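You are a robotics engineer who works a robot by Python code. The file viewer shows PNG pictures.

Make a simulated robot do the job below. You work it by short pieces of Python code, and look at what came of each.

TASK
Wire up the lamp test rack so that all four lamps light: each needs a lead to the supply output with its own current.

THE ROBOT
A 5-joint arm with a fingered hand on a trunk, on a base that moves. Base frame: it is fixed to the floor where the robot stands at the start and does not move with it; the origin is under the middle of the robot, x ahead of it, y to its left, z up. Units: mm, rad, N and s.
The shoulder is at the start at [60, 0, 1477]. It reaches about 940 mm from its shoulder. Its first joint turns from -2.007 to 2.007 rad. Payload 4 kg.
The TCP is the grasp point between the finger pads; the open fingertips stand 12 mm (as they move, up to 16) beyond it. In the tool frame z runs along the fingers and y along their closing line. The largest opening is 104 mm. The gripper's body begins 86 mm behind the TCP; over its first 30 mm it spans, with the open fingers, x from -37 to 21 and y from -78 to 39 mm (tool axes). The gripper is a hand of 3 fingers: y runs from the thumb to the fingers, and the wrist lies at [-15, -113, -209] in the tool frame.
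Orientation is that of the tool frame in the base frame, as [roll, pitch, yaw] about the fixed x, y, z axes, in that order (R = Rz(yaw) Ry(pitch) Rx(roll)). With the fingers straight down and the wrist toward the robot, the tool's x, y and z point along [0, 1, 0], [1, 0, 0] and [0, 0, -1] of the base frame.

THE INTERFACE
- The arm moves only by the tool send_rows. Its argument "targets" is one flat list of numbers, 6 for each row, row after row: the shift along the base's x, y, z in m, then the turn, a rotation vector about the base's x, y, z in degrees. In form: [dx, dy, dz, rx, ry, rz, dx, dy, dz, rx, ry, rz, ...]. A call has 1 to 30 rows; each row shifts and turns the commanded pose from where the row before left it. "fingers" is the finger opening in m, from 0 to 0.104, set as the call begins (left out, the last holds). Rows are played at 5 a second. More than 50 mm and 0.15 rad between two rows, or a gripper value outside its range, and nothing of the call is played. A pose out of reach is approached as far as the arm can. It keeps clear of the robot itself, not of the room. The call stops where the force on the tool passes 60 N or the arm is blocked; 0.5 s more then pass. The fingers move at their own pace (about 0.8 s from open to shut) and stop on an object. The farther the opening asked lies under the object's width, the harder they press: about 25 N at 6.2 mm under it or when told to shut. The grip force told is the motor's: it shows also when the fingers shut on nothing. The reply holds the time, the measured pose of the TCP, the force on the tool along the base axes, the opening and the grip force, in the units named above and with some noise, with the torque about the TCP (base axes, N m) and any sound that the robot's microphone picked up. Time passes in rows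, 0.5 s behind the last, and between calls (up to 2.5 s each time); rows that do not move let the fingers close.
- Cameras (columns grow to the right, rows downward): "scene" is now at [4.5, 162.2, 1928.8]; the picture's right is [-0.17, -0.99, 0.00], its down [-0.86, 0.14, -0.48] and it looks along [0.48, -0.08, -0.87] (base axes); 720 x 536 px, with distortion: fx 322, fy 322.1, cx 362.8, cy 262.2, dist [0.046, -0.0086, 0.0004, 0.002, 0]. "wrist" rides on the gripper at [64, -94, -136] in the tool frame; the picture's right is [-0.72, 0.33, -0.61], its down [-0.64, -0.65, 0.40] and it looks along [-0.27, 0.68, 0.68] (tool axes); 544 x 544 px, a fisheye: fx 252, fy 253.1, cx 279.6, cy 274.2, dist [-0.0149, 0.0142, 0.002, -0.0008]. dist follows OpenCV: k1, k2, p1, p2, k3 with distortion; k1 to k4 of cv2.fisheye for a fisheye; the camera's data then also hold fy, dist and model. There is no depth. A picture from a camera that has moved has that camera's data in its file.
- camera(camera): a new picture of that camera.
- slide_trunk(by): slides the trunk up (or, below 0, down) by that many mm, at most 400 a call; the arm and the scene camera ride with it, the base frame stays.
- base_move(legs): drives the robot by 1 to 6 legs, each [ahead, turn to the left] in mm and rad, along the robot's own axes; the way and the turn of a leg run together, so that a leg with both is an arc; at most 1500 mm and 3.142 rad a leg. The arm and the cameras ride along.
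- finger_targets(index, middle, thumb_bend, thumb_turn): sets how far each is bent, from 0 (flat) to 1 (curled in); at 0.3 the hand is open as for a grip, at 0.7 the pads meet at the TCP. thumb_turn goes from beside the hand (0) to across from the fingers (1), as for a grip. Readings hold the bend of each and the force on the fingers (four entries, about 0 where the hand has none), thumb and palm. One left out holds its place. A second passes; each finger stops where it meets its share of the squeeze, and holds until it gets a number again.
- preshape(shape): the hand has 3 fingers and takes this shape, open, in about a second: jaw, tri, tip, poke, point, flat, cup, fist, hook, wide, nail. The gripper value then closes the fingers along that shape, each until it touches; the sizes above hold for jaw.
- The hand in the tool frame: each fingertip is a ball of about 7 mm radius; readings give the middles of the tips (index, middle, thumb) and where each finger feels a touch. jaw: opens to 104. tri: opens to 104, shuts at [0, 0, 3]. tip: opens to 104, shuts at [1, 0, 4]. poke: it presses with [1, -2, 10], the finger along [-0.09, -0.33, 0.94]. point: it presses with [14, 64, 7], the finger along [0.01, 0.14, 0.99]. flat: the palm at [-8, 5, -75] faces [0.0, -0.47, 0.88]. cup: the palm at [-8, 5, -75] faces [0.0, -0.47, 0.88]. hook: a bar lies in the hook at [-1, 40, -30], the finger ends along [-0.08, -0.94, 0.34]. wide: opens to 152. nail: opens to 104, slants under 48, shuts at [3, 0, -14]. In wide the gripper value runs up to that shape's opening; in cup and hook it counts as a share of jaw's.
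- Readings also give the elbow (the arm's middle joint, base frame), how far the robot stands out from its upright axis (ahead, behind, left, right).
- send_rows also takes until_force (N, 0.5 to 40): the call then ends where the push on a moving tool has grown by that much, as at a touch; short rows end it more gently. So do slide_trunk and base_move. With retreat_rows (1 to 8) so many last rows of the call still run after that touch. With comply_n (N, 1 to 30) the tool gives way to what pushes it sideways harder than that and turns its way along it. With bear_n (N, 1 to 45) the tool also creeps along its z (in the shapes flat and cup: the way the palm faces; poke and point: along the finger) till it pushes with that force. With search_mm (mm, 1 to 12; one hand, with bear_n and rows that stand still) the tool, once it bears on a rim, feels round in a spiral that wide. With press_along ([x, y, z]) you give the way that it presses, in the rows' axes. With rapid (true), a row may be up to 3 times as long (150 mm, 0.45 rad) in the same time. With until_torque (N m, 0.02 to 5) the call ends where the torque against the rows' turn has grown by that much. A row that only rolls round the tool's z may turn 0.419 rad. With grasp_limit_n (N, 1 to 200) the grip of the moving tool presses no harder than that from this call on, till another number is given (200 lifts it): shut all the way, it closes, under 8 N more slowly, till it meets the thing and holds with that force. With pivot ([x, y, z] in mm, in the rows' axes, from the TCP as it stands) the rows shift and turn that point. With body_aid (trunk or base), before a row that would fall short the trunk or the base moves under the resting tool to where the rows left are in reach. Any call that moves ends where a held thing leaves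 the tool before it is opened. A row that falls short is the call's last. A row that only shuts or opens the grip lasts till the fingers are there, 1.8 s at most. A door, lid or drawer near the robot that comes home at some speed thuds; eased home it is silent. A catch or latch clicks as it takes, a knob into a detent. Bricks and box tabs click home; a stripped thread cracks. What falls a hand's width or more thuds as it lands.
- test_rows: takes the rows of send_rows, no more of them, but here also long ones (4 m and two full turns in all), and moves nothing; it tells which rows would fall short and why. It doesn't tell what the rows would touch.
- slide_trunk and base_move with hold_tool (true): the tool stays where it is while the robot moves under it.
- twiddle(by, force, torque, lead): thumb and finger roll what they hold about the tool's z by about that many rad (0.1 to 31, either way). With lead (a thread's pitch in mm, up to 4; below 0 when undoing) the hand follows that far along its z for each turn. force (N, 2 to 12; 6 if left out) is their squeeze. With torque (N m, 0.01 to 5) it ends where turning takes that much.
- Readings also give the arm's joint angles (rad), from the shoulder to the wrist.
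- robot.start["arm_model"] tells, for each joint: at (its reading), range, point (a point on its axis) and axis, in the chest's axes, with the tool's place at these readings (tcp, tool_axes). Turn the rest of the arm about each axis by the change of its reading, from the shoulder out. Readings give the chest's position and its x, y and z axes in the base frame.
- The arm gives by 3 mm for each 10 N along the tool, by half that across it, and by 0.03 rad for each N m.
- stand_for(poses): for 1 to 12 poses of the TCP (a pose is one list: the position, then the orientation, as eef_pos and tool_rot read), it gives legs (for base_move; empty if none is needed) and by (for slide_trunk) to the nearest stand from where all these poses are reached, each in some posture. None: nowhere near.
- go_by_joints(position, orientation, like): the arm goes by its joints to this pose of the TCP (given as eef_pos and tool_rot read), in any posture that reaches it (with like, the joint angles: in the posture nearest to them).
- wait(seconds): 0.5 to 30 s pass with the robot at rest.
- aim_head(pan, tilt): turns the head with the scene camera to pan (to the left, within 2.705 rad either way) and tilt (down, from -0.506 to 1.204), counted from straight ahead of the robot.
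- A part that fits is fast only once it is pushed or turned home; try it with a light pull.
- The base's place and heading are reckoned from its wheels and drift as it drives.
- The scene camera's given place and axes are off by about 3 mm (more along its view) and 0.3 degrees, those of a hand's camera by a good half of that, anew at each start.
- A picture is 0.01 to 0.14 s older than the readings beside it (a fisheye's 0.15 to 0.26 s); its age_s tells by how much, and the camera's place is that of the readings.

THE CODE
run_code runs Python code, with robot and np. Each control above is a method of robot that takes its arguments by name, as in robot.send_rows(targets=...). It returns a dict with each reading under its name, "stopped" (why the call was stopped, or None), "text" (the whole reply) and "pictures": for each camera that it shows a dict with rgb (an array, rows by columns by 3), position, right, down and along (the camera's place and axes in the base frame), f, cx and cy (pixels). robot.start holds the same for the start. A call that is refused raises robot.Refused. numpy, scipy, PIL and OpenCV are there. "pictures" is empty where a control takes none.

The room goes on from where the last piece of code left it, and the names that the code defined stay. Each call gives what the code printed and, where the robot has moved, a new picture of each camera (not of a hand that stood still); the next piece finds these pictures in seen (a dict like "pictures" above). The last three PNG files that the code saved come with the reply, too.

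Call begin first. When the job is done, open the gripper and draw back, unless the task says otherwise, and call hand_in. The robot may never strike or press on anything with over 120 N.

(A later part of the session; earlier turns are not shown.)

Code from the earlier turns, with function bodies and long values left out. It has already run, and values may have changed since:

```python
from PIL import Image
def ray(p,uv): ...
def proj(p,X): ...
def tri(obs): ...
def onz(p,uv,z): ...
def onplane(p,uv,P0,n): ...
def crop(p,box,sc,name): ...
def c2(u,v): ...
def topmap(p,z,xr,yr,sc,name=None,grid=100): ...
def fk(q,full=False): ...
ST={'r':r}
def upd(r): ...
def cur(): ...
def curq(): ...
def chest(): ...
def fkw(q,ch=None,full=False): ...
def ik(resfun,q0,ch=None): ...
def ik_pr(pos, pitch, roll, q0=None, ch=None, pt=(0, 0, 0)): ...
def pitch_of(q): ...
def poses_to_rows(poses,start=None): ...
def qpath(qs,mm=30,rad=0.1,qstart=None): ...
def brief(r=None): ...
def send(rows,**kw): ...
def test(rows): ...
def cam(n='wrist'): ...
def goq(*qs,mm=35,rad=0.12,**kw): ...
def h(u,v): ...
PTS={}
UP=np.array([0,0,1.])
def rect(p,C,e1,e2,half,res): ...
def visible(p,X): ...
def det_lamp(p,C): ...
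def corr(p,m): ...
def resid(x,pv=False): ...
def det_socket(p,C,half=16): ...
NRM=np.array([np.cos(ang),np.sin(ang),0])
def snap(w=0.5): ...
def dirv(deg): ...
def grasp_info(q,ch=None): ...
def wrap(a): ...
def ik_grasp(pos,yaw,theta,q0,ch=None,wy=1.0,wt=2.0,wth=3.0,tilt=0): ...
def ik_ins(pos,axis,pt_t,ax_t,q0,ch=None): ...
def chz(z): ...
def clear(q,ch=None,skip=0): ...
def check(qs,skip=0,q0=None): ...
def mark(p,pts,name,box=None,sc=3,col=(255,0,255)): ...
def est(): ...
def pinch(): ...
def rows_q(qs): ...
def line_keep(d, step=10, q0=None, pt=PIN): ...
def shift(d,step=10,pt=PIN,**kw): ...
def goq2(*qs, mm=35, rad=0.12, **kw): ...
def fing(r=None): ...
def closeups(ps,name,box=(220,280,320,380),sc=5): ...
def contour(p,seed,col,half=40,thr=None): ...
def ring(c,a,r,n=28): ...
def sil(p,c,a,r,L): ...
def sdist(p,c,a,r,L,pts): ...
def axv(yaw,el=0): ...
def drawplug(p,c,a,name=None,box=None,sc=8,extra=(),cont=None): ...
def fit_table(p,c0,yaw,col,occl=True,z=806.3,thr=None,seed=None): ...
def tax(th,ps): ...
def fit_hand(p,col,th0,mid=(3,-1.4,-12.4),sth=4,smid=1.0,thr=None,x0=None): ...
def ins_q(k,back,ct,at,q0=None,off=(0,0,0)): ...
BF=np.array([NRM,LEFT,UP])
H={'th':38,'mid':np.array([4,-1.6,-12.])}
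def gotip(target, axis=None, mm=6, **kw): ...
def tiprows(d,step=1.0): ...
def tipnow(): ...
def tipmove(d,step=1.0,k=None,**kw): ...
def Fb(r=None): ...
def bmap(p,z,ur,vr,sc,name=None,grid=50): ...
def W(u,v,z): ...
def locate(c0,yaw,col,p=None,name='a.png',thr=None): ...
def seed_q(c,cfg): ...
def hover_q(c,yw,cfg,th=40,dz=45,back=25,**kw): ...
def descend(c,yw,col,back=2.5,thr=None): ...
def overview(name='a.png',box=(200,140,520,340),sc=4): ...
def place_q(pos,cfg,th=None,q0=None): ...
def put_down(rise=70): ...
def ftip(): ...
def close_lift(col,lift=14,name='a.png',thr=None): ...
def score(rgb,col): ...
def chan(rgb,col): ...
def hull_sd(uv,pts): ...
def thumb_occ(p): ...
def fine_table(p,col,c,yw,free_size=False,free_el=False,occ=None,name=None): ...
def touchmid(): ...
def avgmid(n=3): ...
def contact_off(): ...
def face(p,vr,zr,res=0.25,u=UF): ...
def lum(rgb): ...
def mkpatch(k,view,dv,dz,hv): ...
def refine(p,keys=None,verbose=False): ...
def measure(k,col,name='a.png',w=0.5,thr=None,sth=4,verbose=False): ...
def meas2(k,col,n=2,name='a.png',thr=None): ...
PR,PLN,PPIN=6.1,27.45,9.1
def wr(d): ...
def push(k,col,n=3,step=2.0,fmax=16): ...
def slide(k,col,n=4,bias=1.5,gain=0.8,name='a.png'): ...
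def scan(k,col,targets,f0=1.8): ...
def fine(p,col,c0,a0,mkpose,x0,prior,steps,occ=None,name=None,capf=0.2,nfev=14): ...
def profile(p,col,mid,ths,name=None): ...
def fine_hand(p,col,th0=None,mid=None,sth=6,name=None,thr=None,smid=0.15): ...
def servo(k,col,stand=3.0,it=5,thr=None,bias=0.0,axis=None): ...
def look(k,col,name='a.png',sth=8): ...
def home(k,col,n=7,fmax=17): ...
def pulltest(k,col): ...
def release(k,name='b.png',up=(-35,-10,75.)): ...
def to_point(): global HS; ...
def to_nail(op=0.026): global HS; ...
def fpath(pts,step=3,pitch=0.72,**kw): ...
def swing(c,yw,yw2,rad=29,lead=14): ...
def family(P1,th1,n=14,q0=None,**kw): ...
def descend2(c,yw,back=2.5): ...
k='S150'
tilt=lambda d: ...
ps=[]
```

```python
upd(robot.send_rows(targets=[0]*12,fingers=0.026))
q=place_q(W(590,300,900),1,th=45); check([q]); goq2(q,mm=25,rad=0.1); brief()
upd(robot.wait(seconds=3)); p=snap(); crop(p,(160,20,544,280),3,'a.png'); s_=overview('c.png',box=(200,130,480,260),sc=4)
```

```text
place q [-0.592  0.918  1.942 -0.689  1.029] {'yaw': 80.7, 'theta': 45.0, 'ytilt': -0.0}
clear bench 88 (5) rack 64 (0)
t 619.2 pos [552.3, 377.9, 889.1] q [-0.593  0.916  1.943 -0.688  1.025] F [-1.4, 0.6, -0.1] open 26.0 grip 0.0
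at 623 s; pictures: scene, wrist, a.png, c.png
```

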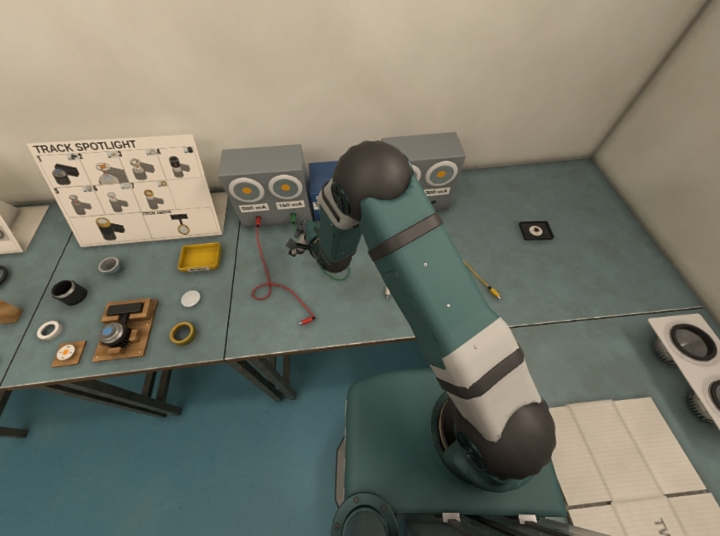

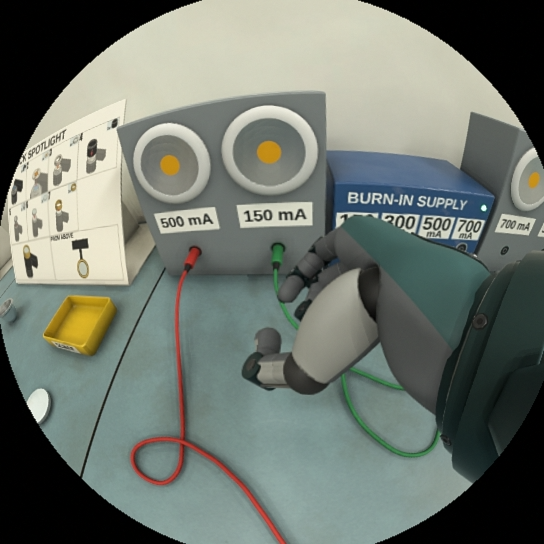

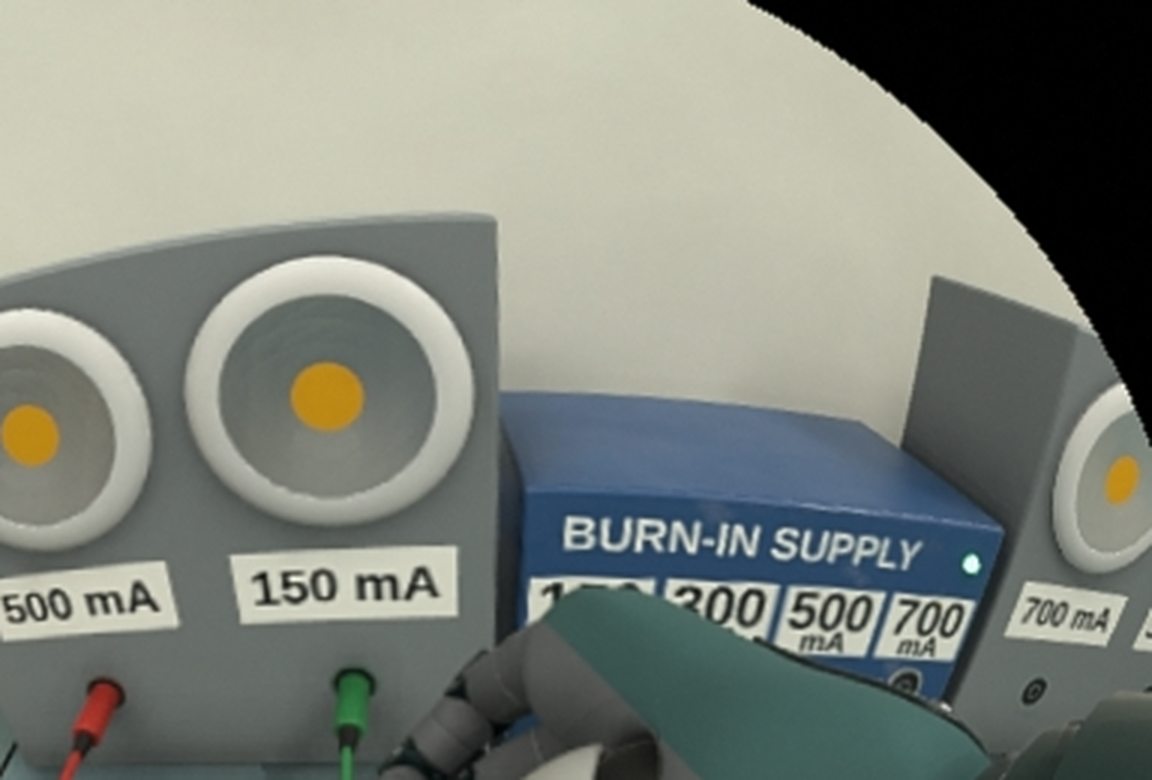

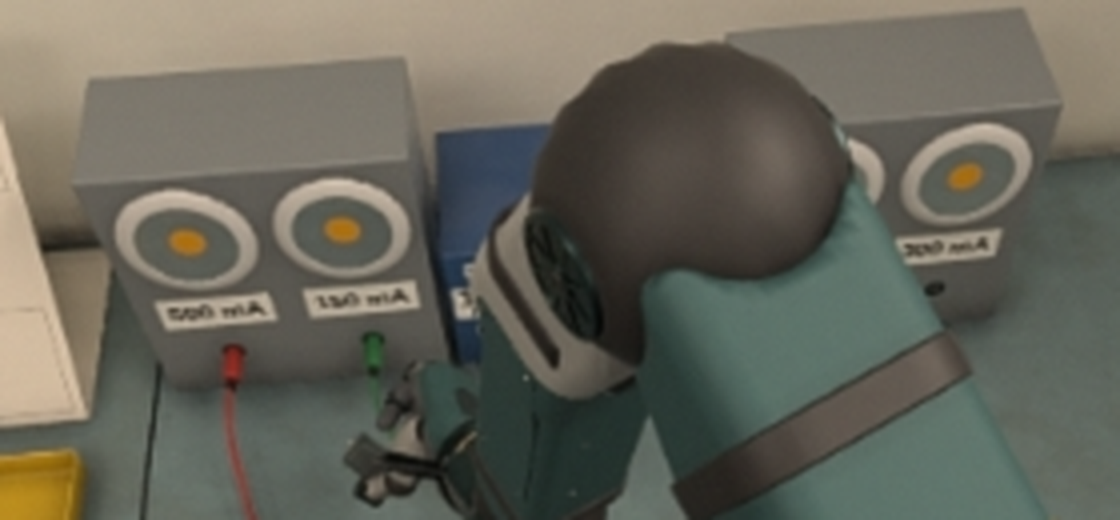

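```python
im=s_['rgb']
for nm,(u,v) in dict(L500=(246.8,190.5),L150=(285.7,187.5),L300=(441,174)).items():
    print(nm,im[int(v),int(u)],im[int(v)-6,int(u)],im[int(v),int(u)+8])
st=robot.start['pictures']['scene']; Image.fromarray(st['rgb']).resize((1440,1072),Image.BICUBIC).save('a.png')
Image.fromarray(im).resize((1440,1072),Image.BICUBIC).save('b.png')
print(ST['r']['text'])
```

```text
L500 [172 111  14] [92 92 83] [90 92 85]
L150 [172 112  15] [89 91 83] [84 88 81]
L300 [166 110  18] [89 90 81] [92 96 88]
time_s: 622.7
eef_pos: [552.2, 378.2, 889.1]
tool_rot: [3.14, -0.783, 1.413]
contact_force: [0.0, 0.1, 0.0]
mean force: [-0.15, 0.27, -0.3]
torque: [0.0, 0.01, 0.02]
opening: 26.0
finger_force: 0.0
shape: nail
bend: [0.71, 0.93, 0.5, 1.0]
finger forces: [0.0, 0.1, 0.0, 0.0, 0.0, 0.0]
fingertips: [[1.8, 19.9, -14.0], [-8.7, -4.1, -47.4], [1.4, -21.2, -15.1]]
joint angles: [-0.593, 0.916, 0.0, 1.941, 0.0, -0.686, 1.026]
elbow: [302.6, 165.0, 1356.5]
trunk travel left (down, up): [-692.0, 298.0]
robot x, y, heading: [0.5, 1.4, 0.0]
stands out: [610.0, 286.0, 385.0, 326.0]
chest position: [-0.3, 0.2, 1179.0]
chest axes: [[1.0, 0.0, 0.0], [0.0, 1.0, -0.0002], [0.0, 0.0002, 1.0]]
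head pan, tilt: [0.0, 1.0]
at 623 s; pictures: a.png, b.png
```

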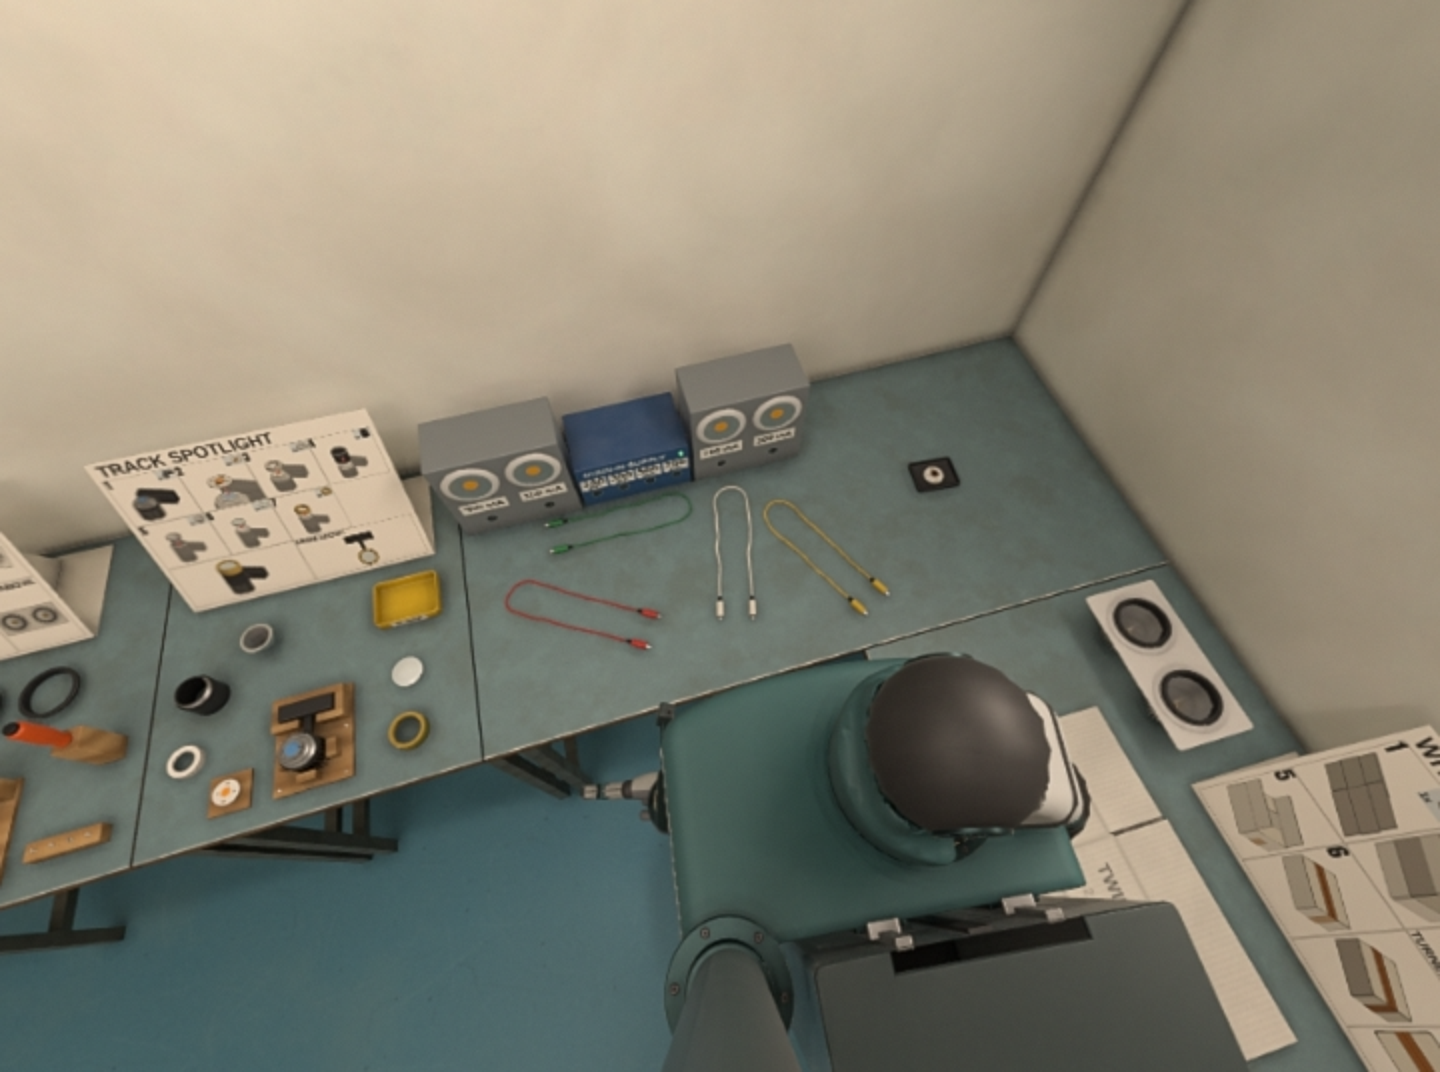

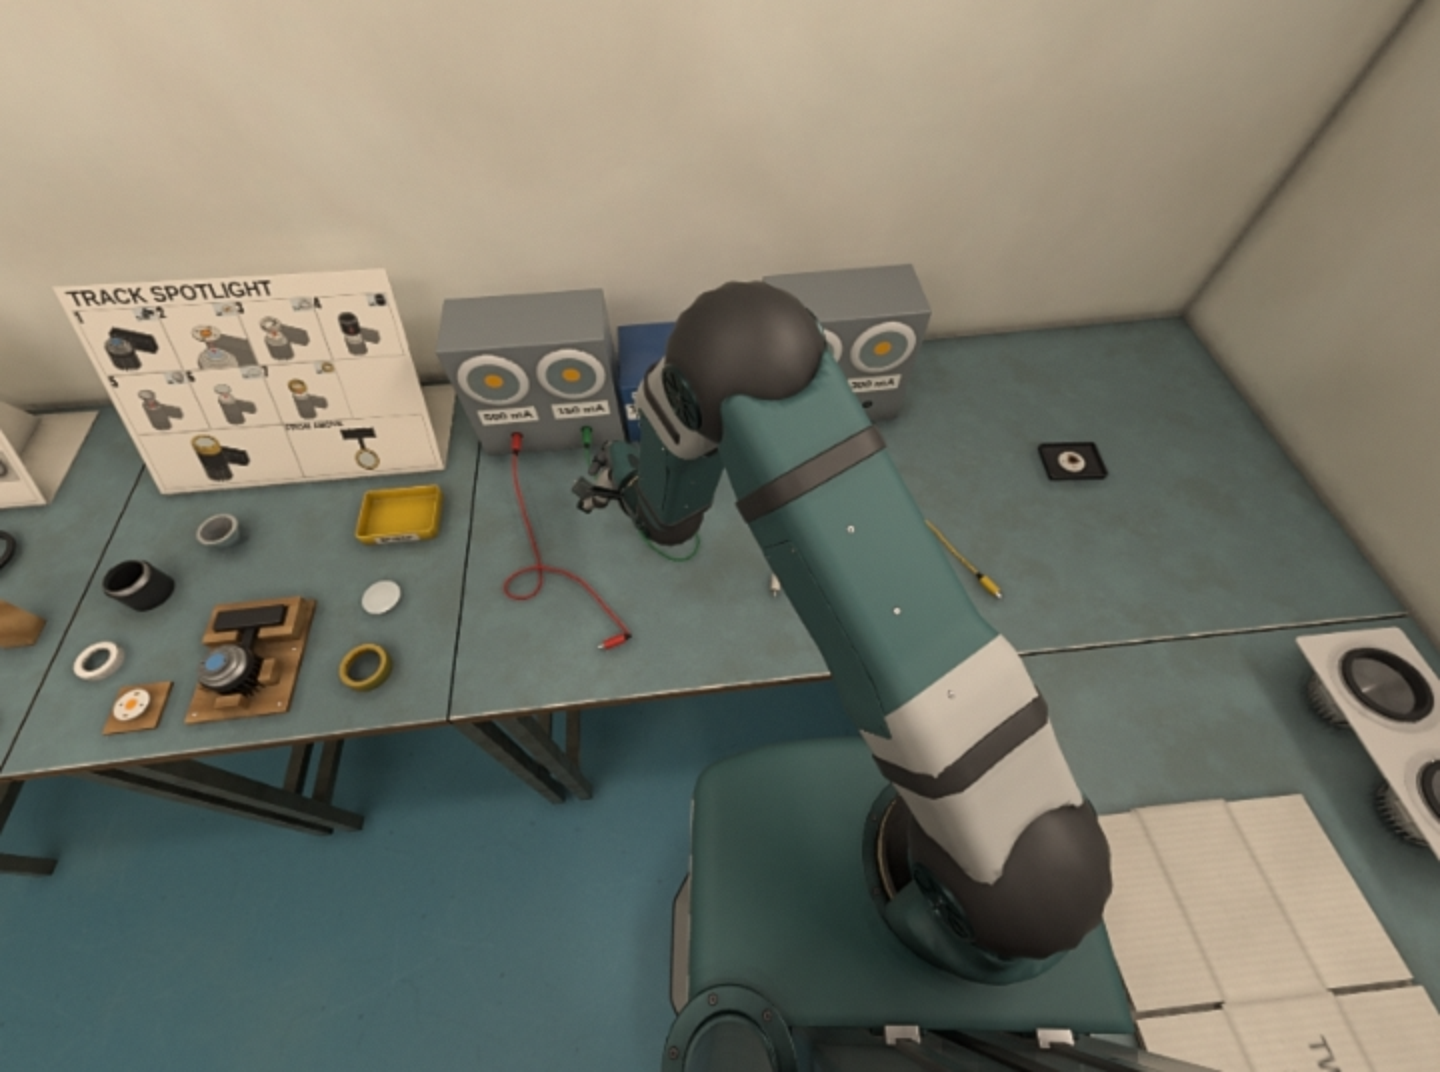

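```python
pp=ps[-1]
for kk,nm in (('L150','a.png'),('L500','b.png')):
    cc=PTS[kk]-NRM*PLN/2; u,v=proj(pp,cc)[0]
    drawplug(pp,cc,NRM,nm,box=(int(u)-45,int(v)-30,int(u)+45,int(v)+30),sc=10)
u,v=proj(pp,PTS['L150']-NRM*14)[0]; crop(pp,(int(u)-45,int(v)-30,int(u)+45,int(v)+30),10,'c.png')
```

```text
at 623 s; pictures: a.png, b.png, c.png
```

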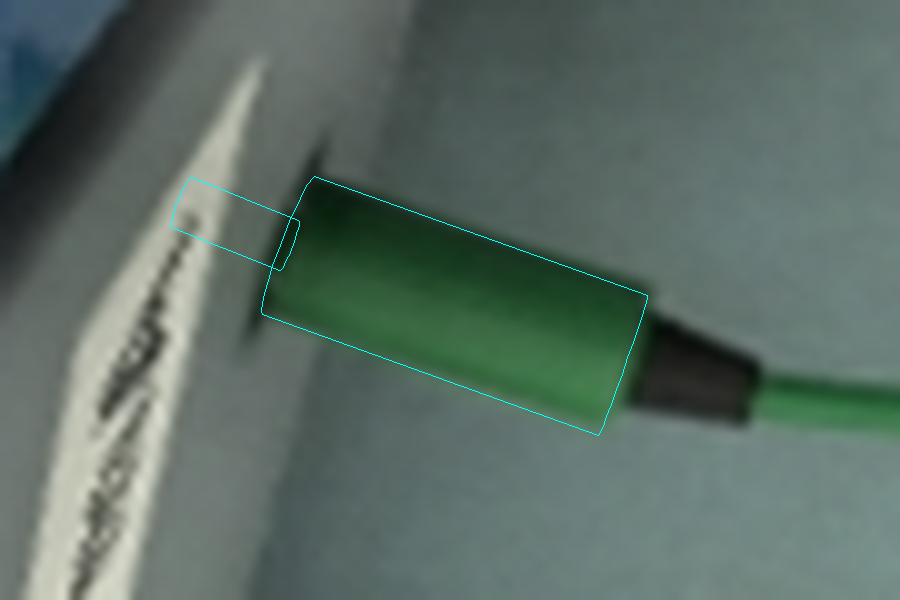

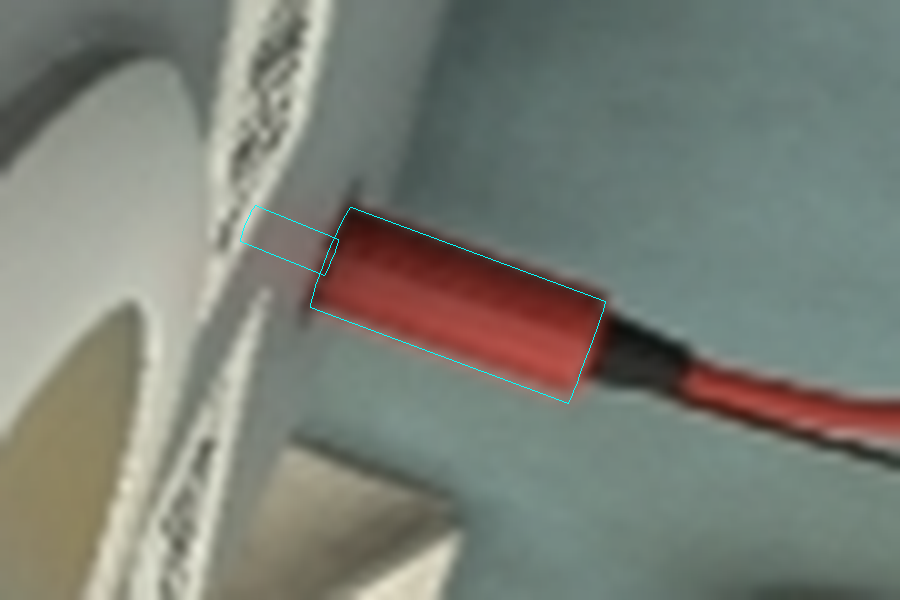

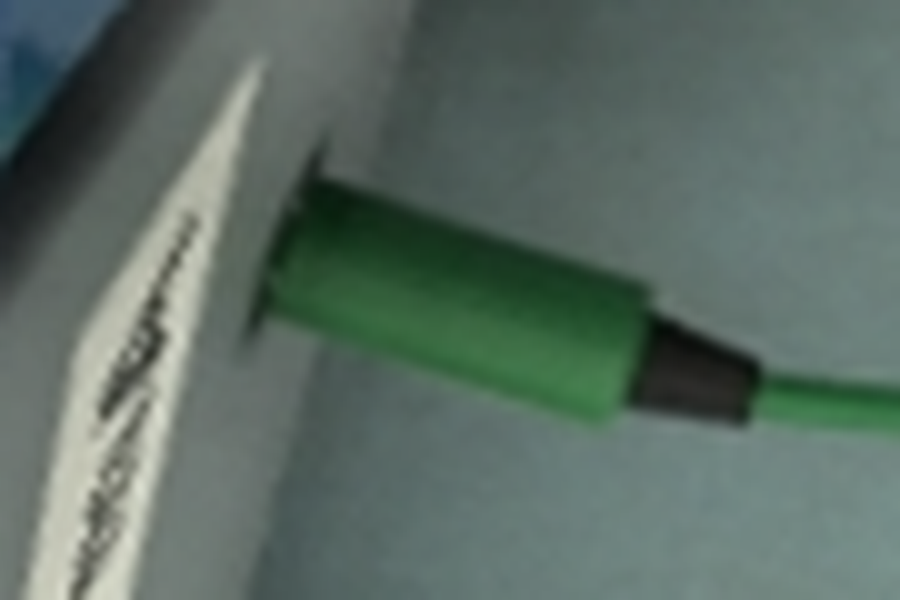

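```python
k='L150'; H['k']=k
at=tax(np.radians(35),np.radians(-2)); mid=np.array([3.0,-1.5,-14.2]); ct=mid+at*3.0; H.update(ct=ct,at=at,mid=mid,th=35)
qi=ins_q(k,-9,ct,at,np.array([-0.55,1.2,1.2,0.2,2.35])); print(qi,clear(qi,skip=2))
P_,R_=fkw(qi); qa=line_keep(-R_[:,2]*35+UP*3,40,q0=qi)[-1]; qb=line_keep(-R_[:,2]*35+BF.T@np.array([-35,0,50.]),100,q0=qi)[-1]
check([qb,qa]); goq2(qb,mm=20,rad=0.08); goq2(qa,mm=10); brief()
p=refine(snap(),verbose=True); cc=PTS[k]-NRM*PLN/2; drawplug(p,cc,NRM,'a.png')
print('plug in tool',p['R'].T@(cc-p['tcp']),'want',ct)
```

```text
[-0.57   1.214  1.192  0.229  2.503] ((np.float64(7.962689470602982), '2'), (np.float64(-0.9708073594395046), '5'))
clear bench 27 (2) rack 19 (5)
t 628.7 pos [663.1, 382.3, 857.0] q [-0.552  1.098  1.375  0.164  2.487] F [-0.3, 0.1, -0.1] open 26.0 grip 0.0  
refine ['L500', 'L150', 'S150', 'S300', 'S500'] [-0.098 -2.375 -1.271] [-0.107 -0.036 -0.025] rms 0.036
plug in tool [ 3.942  0.889 24.967] want [  5.456  -1.605 -12.48 ]
at 629 s; pictures: scene, wrist, a.png
```

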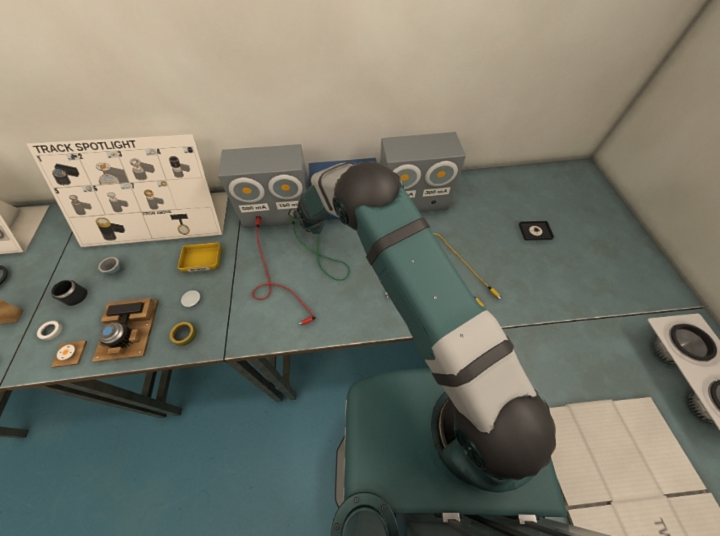

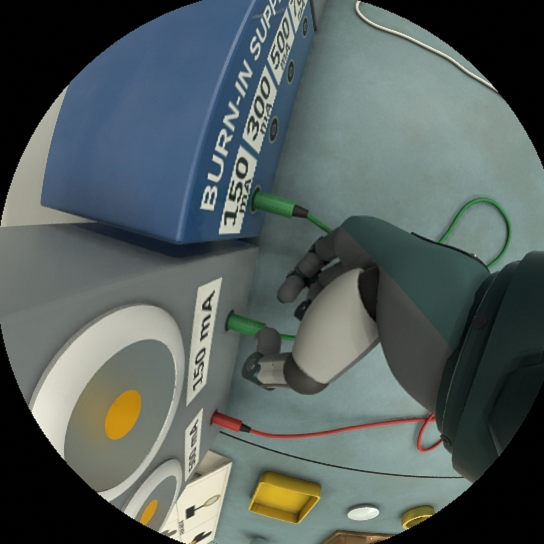

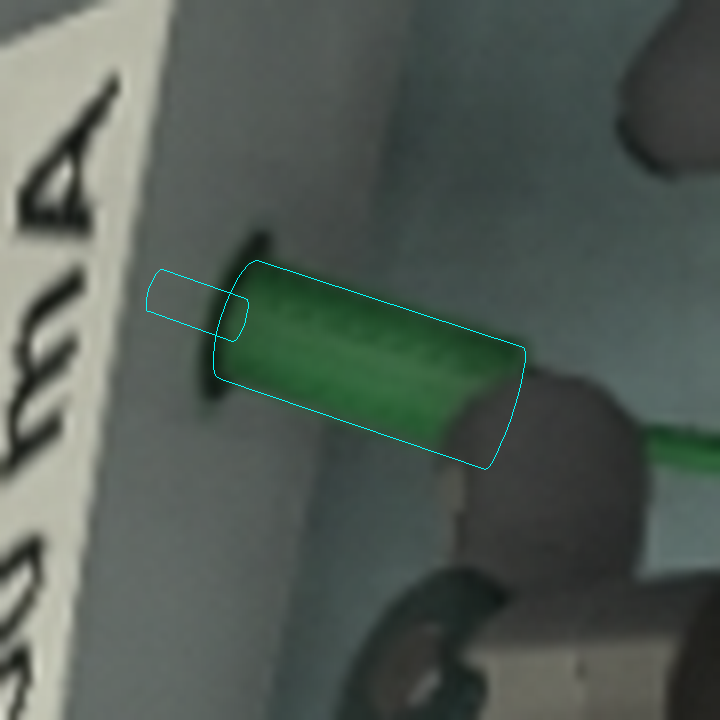

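```python
d=cc-(p['tcp']+p['R']@(ct+np.array([0,-1.5,0])))
r=send(rows_q(line_keep(d*0.7,5)),until_force=3); brief(); fing()
p=refine(snap()); d=cc-(p['tcp']+p['R']@(ct+np.array([0,-1.5,0]))); print(BF@d)
r=send(rows_q(line_keep(d,2)),until_force=3); brief(); fing()
p=refine(snap()); print('plug in tool',p['R'].T@(cc-p['tcp']),'want',ct, 'cam',(PTS[k]-p['position'])@NRM); drawplug(p,cc,NRM,'a.png')
```

```text
t 630.9 pos [676.8, 401.4, 841.9] q [-0.565  1.185  1.241  0.209  2.499] F [-0.1, 0.6, -0.8] open 26.0 grip 0.0  
  tips [1.8, 19.9, -14.0] [1.4, -21.2, -15.1] touch None ff [0.1, 0.1, 0.1, 0.0, 0.0, 0.0] open 26.0 grip 0.0
[ 5.037  6.126 -5.714]
t 632.9 pos [680.1, 408.7, 836.1] q [-0.569  1.218  1.19   0.227  2.501] F [0.1, -1.2, -0.5] open 26.2 grip 0.0  
  tips [1.8, 19.9, -14.0] [1.4, -21.2, -15.1] touch [None, [-12.5, -0.2, -24.9], None] ff [0.1, 1.1, 0.0, 0.0, 0.0, 0.1] open 26.2 grip 0.0
plug in tool [  5.583  -4.059 -12.436] want [  5.456  -1.605 -12.48 ] cam 34.791355394817764
at 633 s; pictures: scene, wrist, a.png
```

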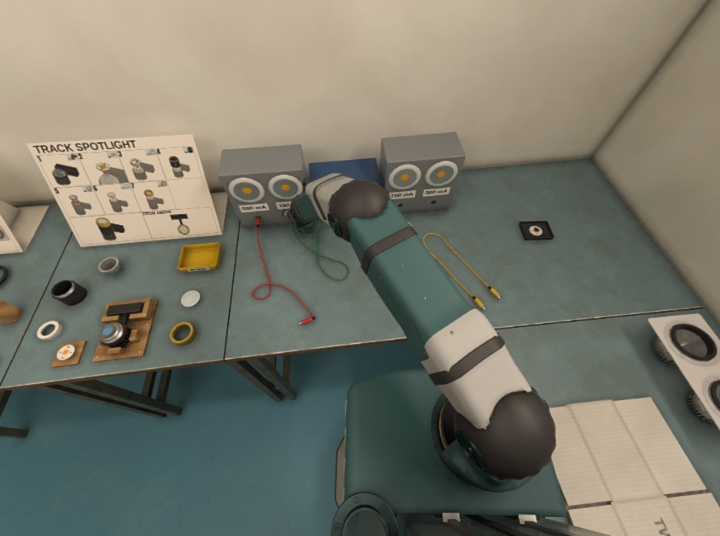

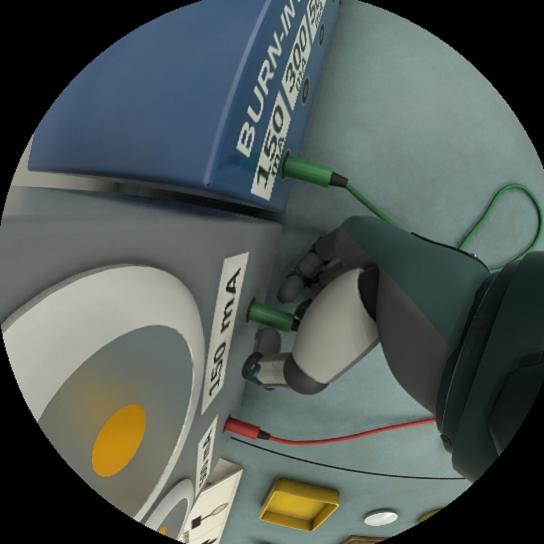

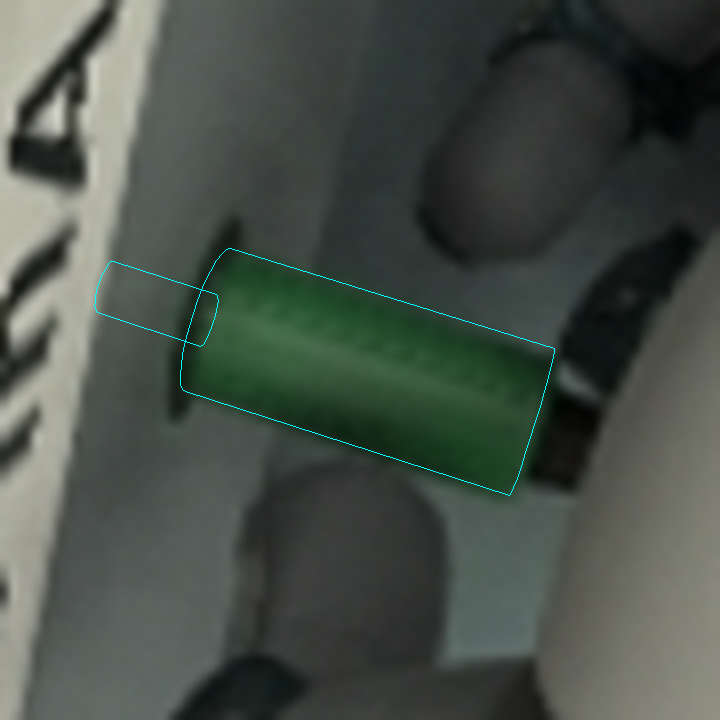

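```python
for g in (6,12,22):
    r=upd(robot.send_rows(targets=[0]*6*4,fingers=0,grasp_limit_n=g))
fing(); print(Fb()); ps=[]; avgmid(2); look(k,'g')
for i in range(8):
    F=Fb(); r=tipmove([1.5,np.clip(F[1]*0.3,-0.7,0.7),np.clip(F[2]*0.3,-0.7,0.7)],0.75); upd(robot.wait(seconds=0.5))
    if Fb()[0]<-15: break
look(k,'g'); fing(); s_=overview('c.png',box=(200,130,480,260),sc=4)
```

```text
tips [4.8, 7.9, -12.3] [2.5, -13.8, -14.3] touch [[4.2, 4.1, -9.8], None, [4.6, -9.1, -11.3]] ff [21.3, 0.0, 0.0, 0.1, 21.8, 0.1] open 4.2 grip 22.1
[-1.984 -0.416  0.8  ]
  look: tip [ 8.538  0.521 -1.478] ctr [-14.276   1.094  -1.908] axis [-1.4  1.1] hand [  3.5  -2.9 -10.2] [33.  -2.1] F [-1.16  -1.603  1.58 ] cam 35.0
moved; F(N,L,U) [-2.022 -0.059 -3.1  ] tip [ 8.714 -1.523 -0.635] open 3.9 grip 21.8  []
moved; F(N,L,U) [-4.726  0.064  1.   ] tip [ 9.049 -0.856  0.199] open 3.9 grip 22.0  []
moved; F(N,L,U) [-7.982  1.463 -0.5  ] tip [ 9.312 -1.207 -0.201] open 3.9 grip 21.6  []
moved; F(N,L,U) [-10.624   1.277  -1.   ] tip [ 9.973 -2.746 -0.465] open 4.1 grip 21.6  []
moved; F(N,L,U) [-15.822   1.599   1.4  ] tip [10.353 -3.241 -0.417] open 4.2 grip 22.1  []
  look: tip [ 9.181  0.42  -0.467] ctr [-13.637  -0.     -0.888] axis [1.1 1.1] hand [  2.2  -3.1 -11. ] [35.1 -3.5] F [-16.015   2.509   0.48 ] cam 32.8
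  tips [3.4, 8.1, -13.8] [1.3, -13.8, -15.0] touch [[3.3, 3.0, -9.8], None, [3.0, -9.3, -10.2]] ff [23.8, 0.0, 0.0, 0.0, 26.1, 0.0] open 4.2 grip 22.0
at 646 s; pictures: scene, wrist, a.png, c.png
```

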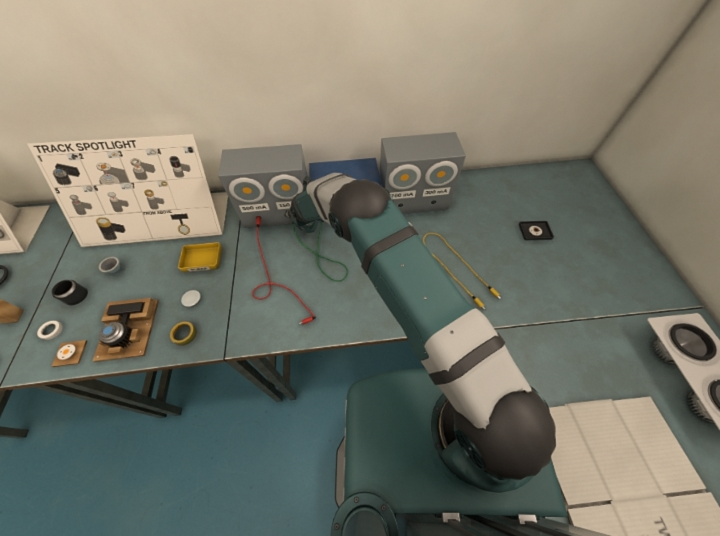

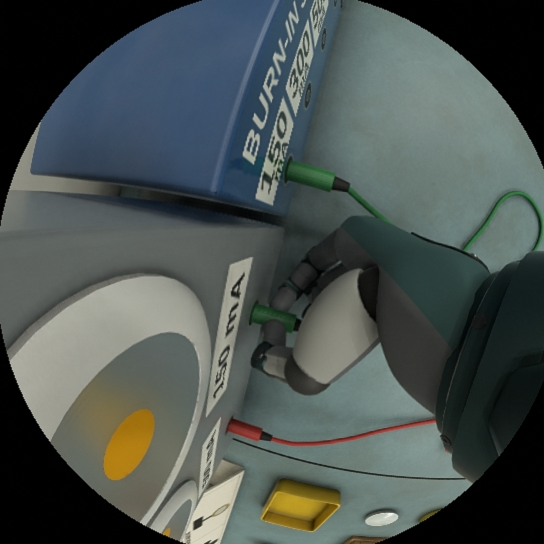

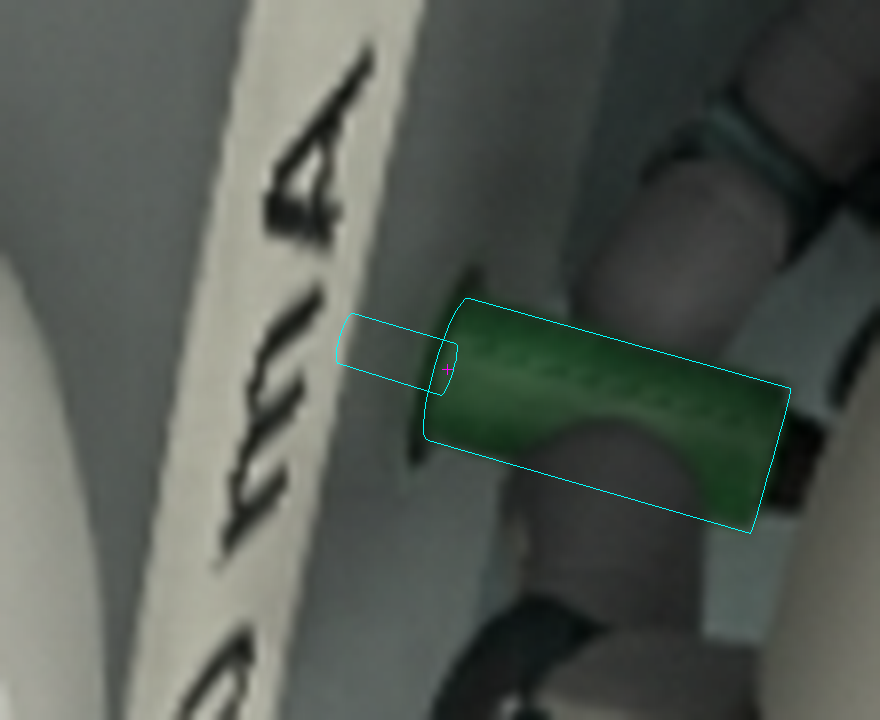

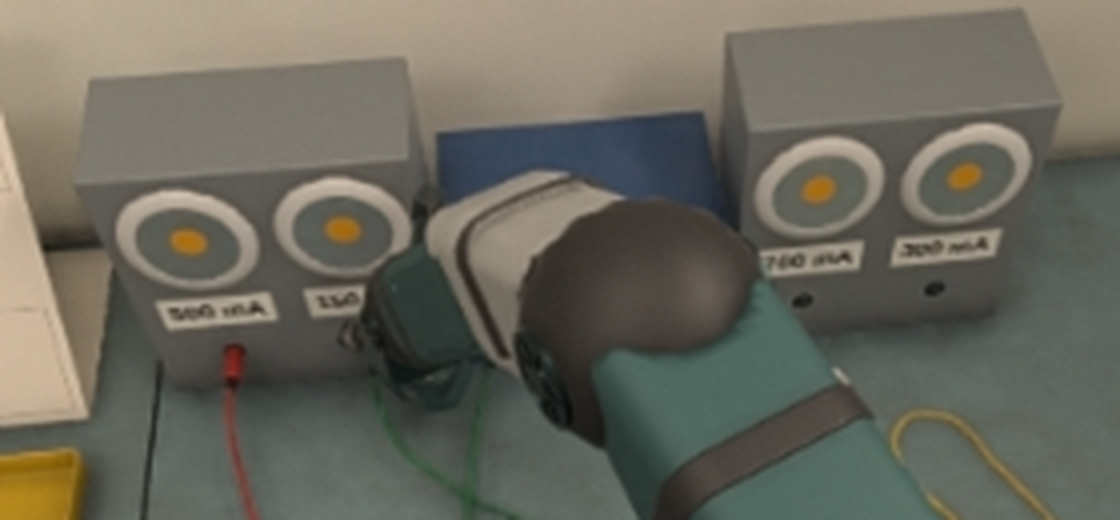

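```python
pulltest(k,'g'); release(k); upd(robot.send_rows(targets=[0]*12,fingers=0.026))
```

```text
pull [ 3.164 -1.327 -0.86 ]
  look: tip [ 9.134  0.859 -2.004] ctr [-13.666   1.353  -1.063] axis [-1.2 -2.4] hand [ 4.  -3.1 -9.9] [35.1  0.7] F [ 3.296 -1.323 -0.88 ] cam 35.0
rest [-3.434 -1.753  0.39 ]
  tips [1.9, 17.4, -13.6] [2.8, -16.9, -14.7] touch [None, [-12.6, -1.2, -24.2], None] ff [0.0, 1.4, 0.0, 0.0, 0.0, 0.0] open 21.9 grip 0.0
t 660.2 pos [663.6, 378.2, 858.7] q [-0.546  1.091  1.393  0.15   2.482] F [-0.8, 0.2, 0.2] open 21.6 grip 0.0  
t 664.0 pos [628.0, 364.2, 932.8] q [-0.555  0.846  1.628  0.159  2.489] F [0.2, 0.5, 0.1] open 21.6 grip 0.0
at 665 s; pictures: scene, wrist, a.png, b.png
```

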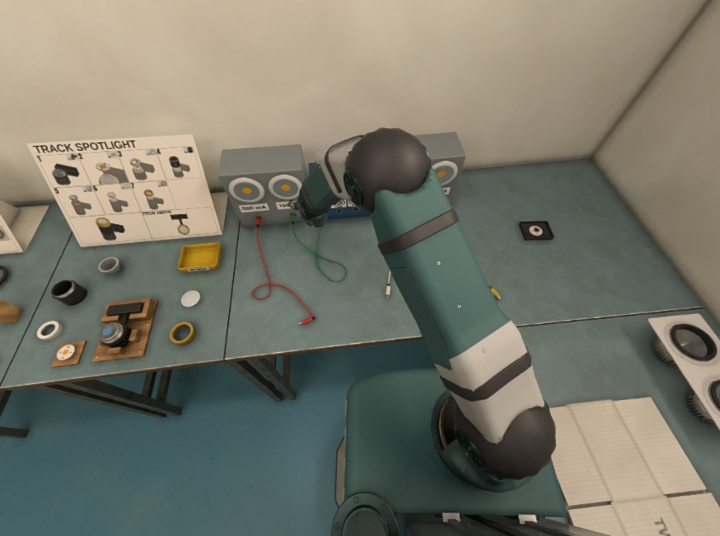

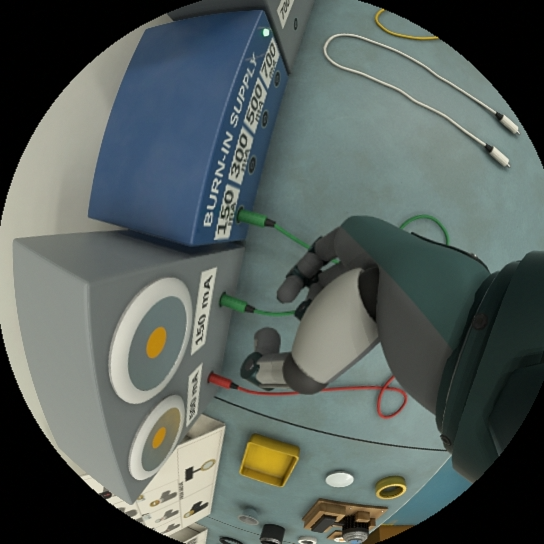

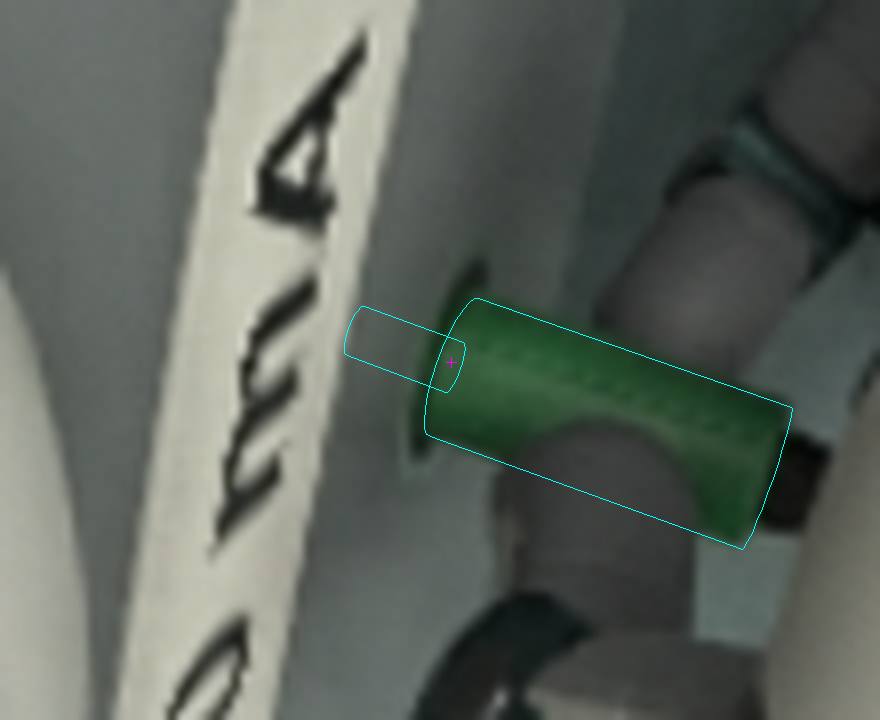

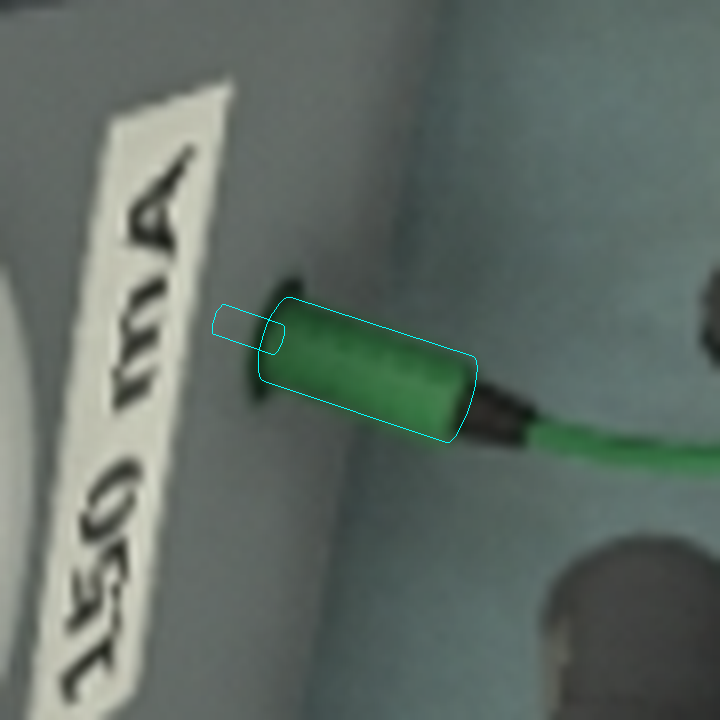

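```python
def repinch(k,th=35):
    H['k']=k
    at=tax(np.radians(th),np.radians(-2)); mid=np.array([3.0,-1.5,-13.2]); ct=mid+at*3.0; H.update(ct=ct,at=at,mid=mid,th=th)
    psi=np.arctan2(PTS[k][1],PTS[k][0]-60)
    qi=ins_q(k,-9,ct,at,np.array([-psi,1.2,1.2,0.2,2.35])); print(qi,clear(qi,skip=2))
    P_,R_=fkw(qi); qa=line_keep(-R_[:,2]*35+UP*3,40,q0=qi)[-1]; qb=line_keep(-R_[:,2]*35+BF.T@np.array([-35,0,50.]),100,q0=qi)[-1]
    assert check([qb,qa])>10
    goq2(qb,mm=20,rad=0.08); goq2(qa,mm=10)
    cc=PTS[k]-NRM*PLN/2
    for g,st in ((0.7,5),(1.0,2)):
        p=refine(snap()); d=cc-(p['tcp']+p['R']@(ct+np.array([0,-1.0,0])))
        r=send(rows_q(line_keep(d*g,st)),until_force=3)
        if r['stopped']: brief(); fing(); return False
    p=refine(snap()); print('plug in tool',p['R'].T@(cc-p['tcp']),'want',ct); drawplug(p,cc,NRM,'b.png'); fing(); return True
def repress(k,col,f=15):
    for g in (6,12,22): r=upd(robot.send_rows(targets=[0]*6*4,fingers=0,grasp_limit_n=g))
    avgmid(2); look(k,col)
    for i in range(8):
        F=Fb(); r=tipmove([1.5,np.clip(F[1]*0.3,-0.7,0.7),np.clip(F[2]*0.3,-0.7,0.7)],0.75); upd(robot.wait(seconds=0.5))
        if Fb()[0]<-f: break
    look(k,col)
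k='S150'
if repinch(k,37): repress(k,'g')
s_=overview('c.png',box=(200,130,480,260),sc=4)
```

```text
[-0.443  1.129  1.384  0.123  2.391] ((np.float64(9.646355343880941), '2'), (np.float64(5.3080493430442175), '5'))
clear bench 30 (2) rack 26 (5)
plug in tool [  6.189  -1.854 -10.507] want [  5.394  -1.605 -11.396]
  tips [2.5, 19.7, -13.2] [3.1, -21.1, -15.6] touch [None, [-13.1, 1.1, -25.7], None] ff [0.1, 2.1, 0.1, 0.1, 0.0, 0.0] open 26.5 grip 0.1
  look: tip [ 8.448 -1.182  2.725] ctr [-14.132   0.797   0.044] axis [-5.   6.7] hand [  5.4  -2.6 -10.4] [29.  -4.4] F [-0.802 -1.223  0.52 ] cam 41.5
moved; F(N,L,U) [-6.14  -2.485 -0.8  ] tip [ 7.785 -0.412 -1.915] open 5.5 grip 22.2  []
moved; F(N,L,U) [-5.548  0.767  0.6  ] tip [ 9.898 -0.543 -0.031] open 4.9 grip 21.8  []
moved; F(N,L,U) [-7.415 -3.037  2.4  ] tip [ 9.184  0.202 -0.173] open 5.2 grip 22.5  []
moved; F(N,L,U) [-9.166 -0.006  1.5  ] tip [ 9.659  0.386 -0.116] open 5.2 grip 21.6  []
moved; F(N,L,U) [-13.65    1.237   2.   ] tip [ 9.743  0.317 -0.371] open 5.2 grip 22.4  []
moved; F(N,L,U) [-15.842   0.594   2.6  ] tip [10.618 -0.82  -0.154] open 5.3 grip 20.9  []
  look: tip [ 9.001 -0.826  2.509] ctr [-13.701  -0.422   0.182] axis [-1.   5.8] hand [  3.6  -2.5 -11.4] [32.7 -6.1] F [-15.753   2.427   2.43 ] cam 38.8
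at 687 s; pictures: scene, wrist, b.png, a.png, c.png
```

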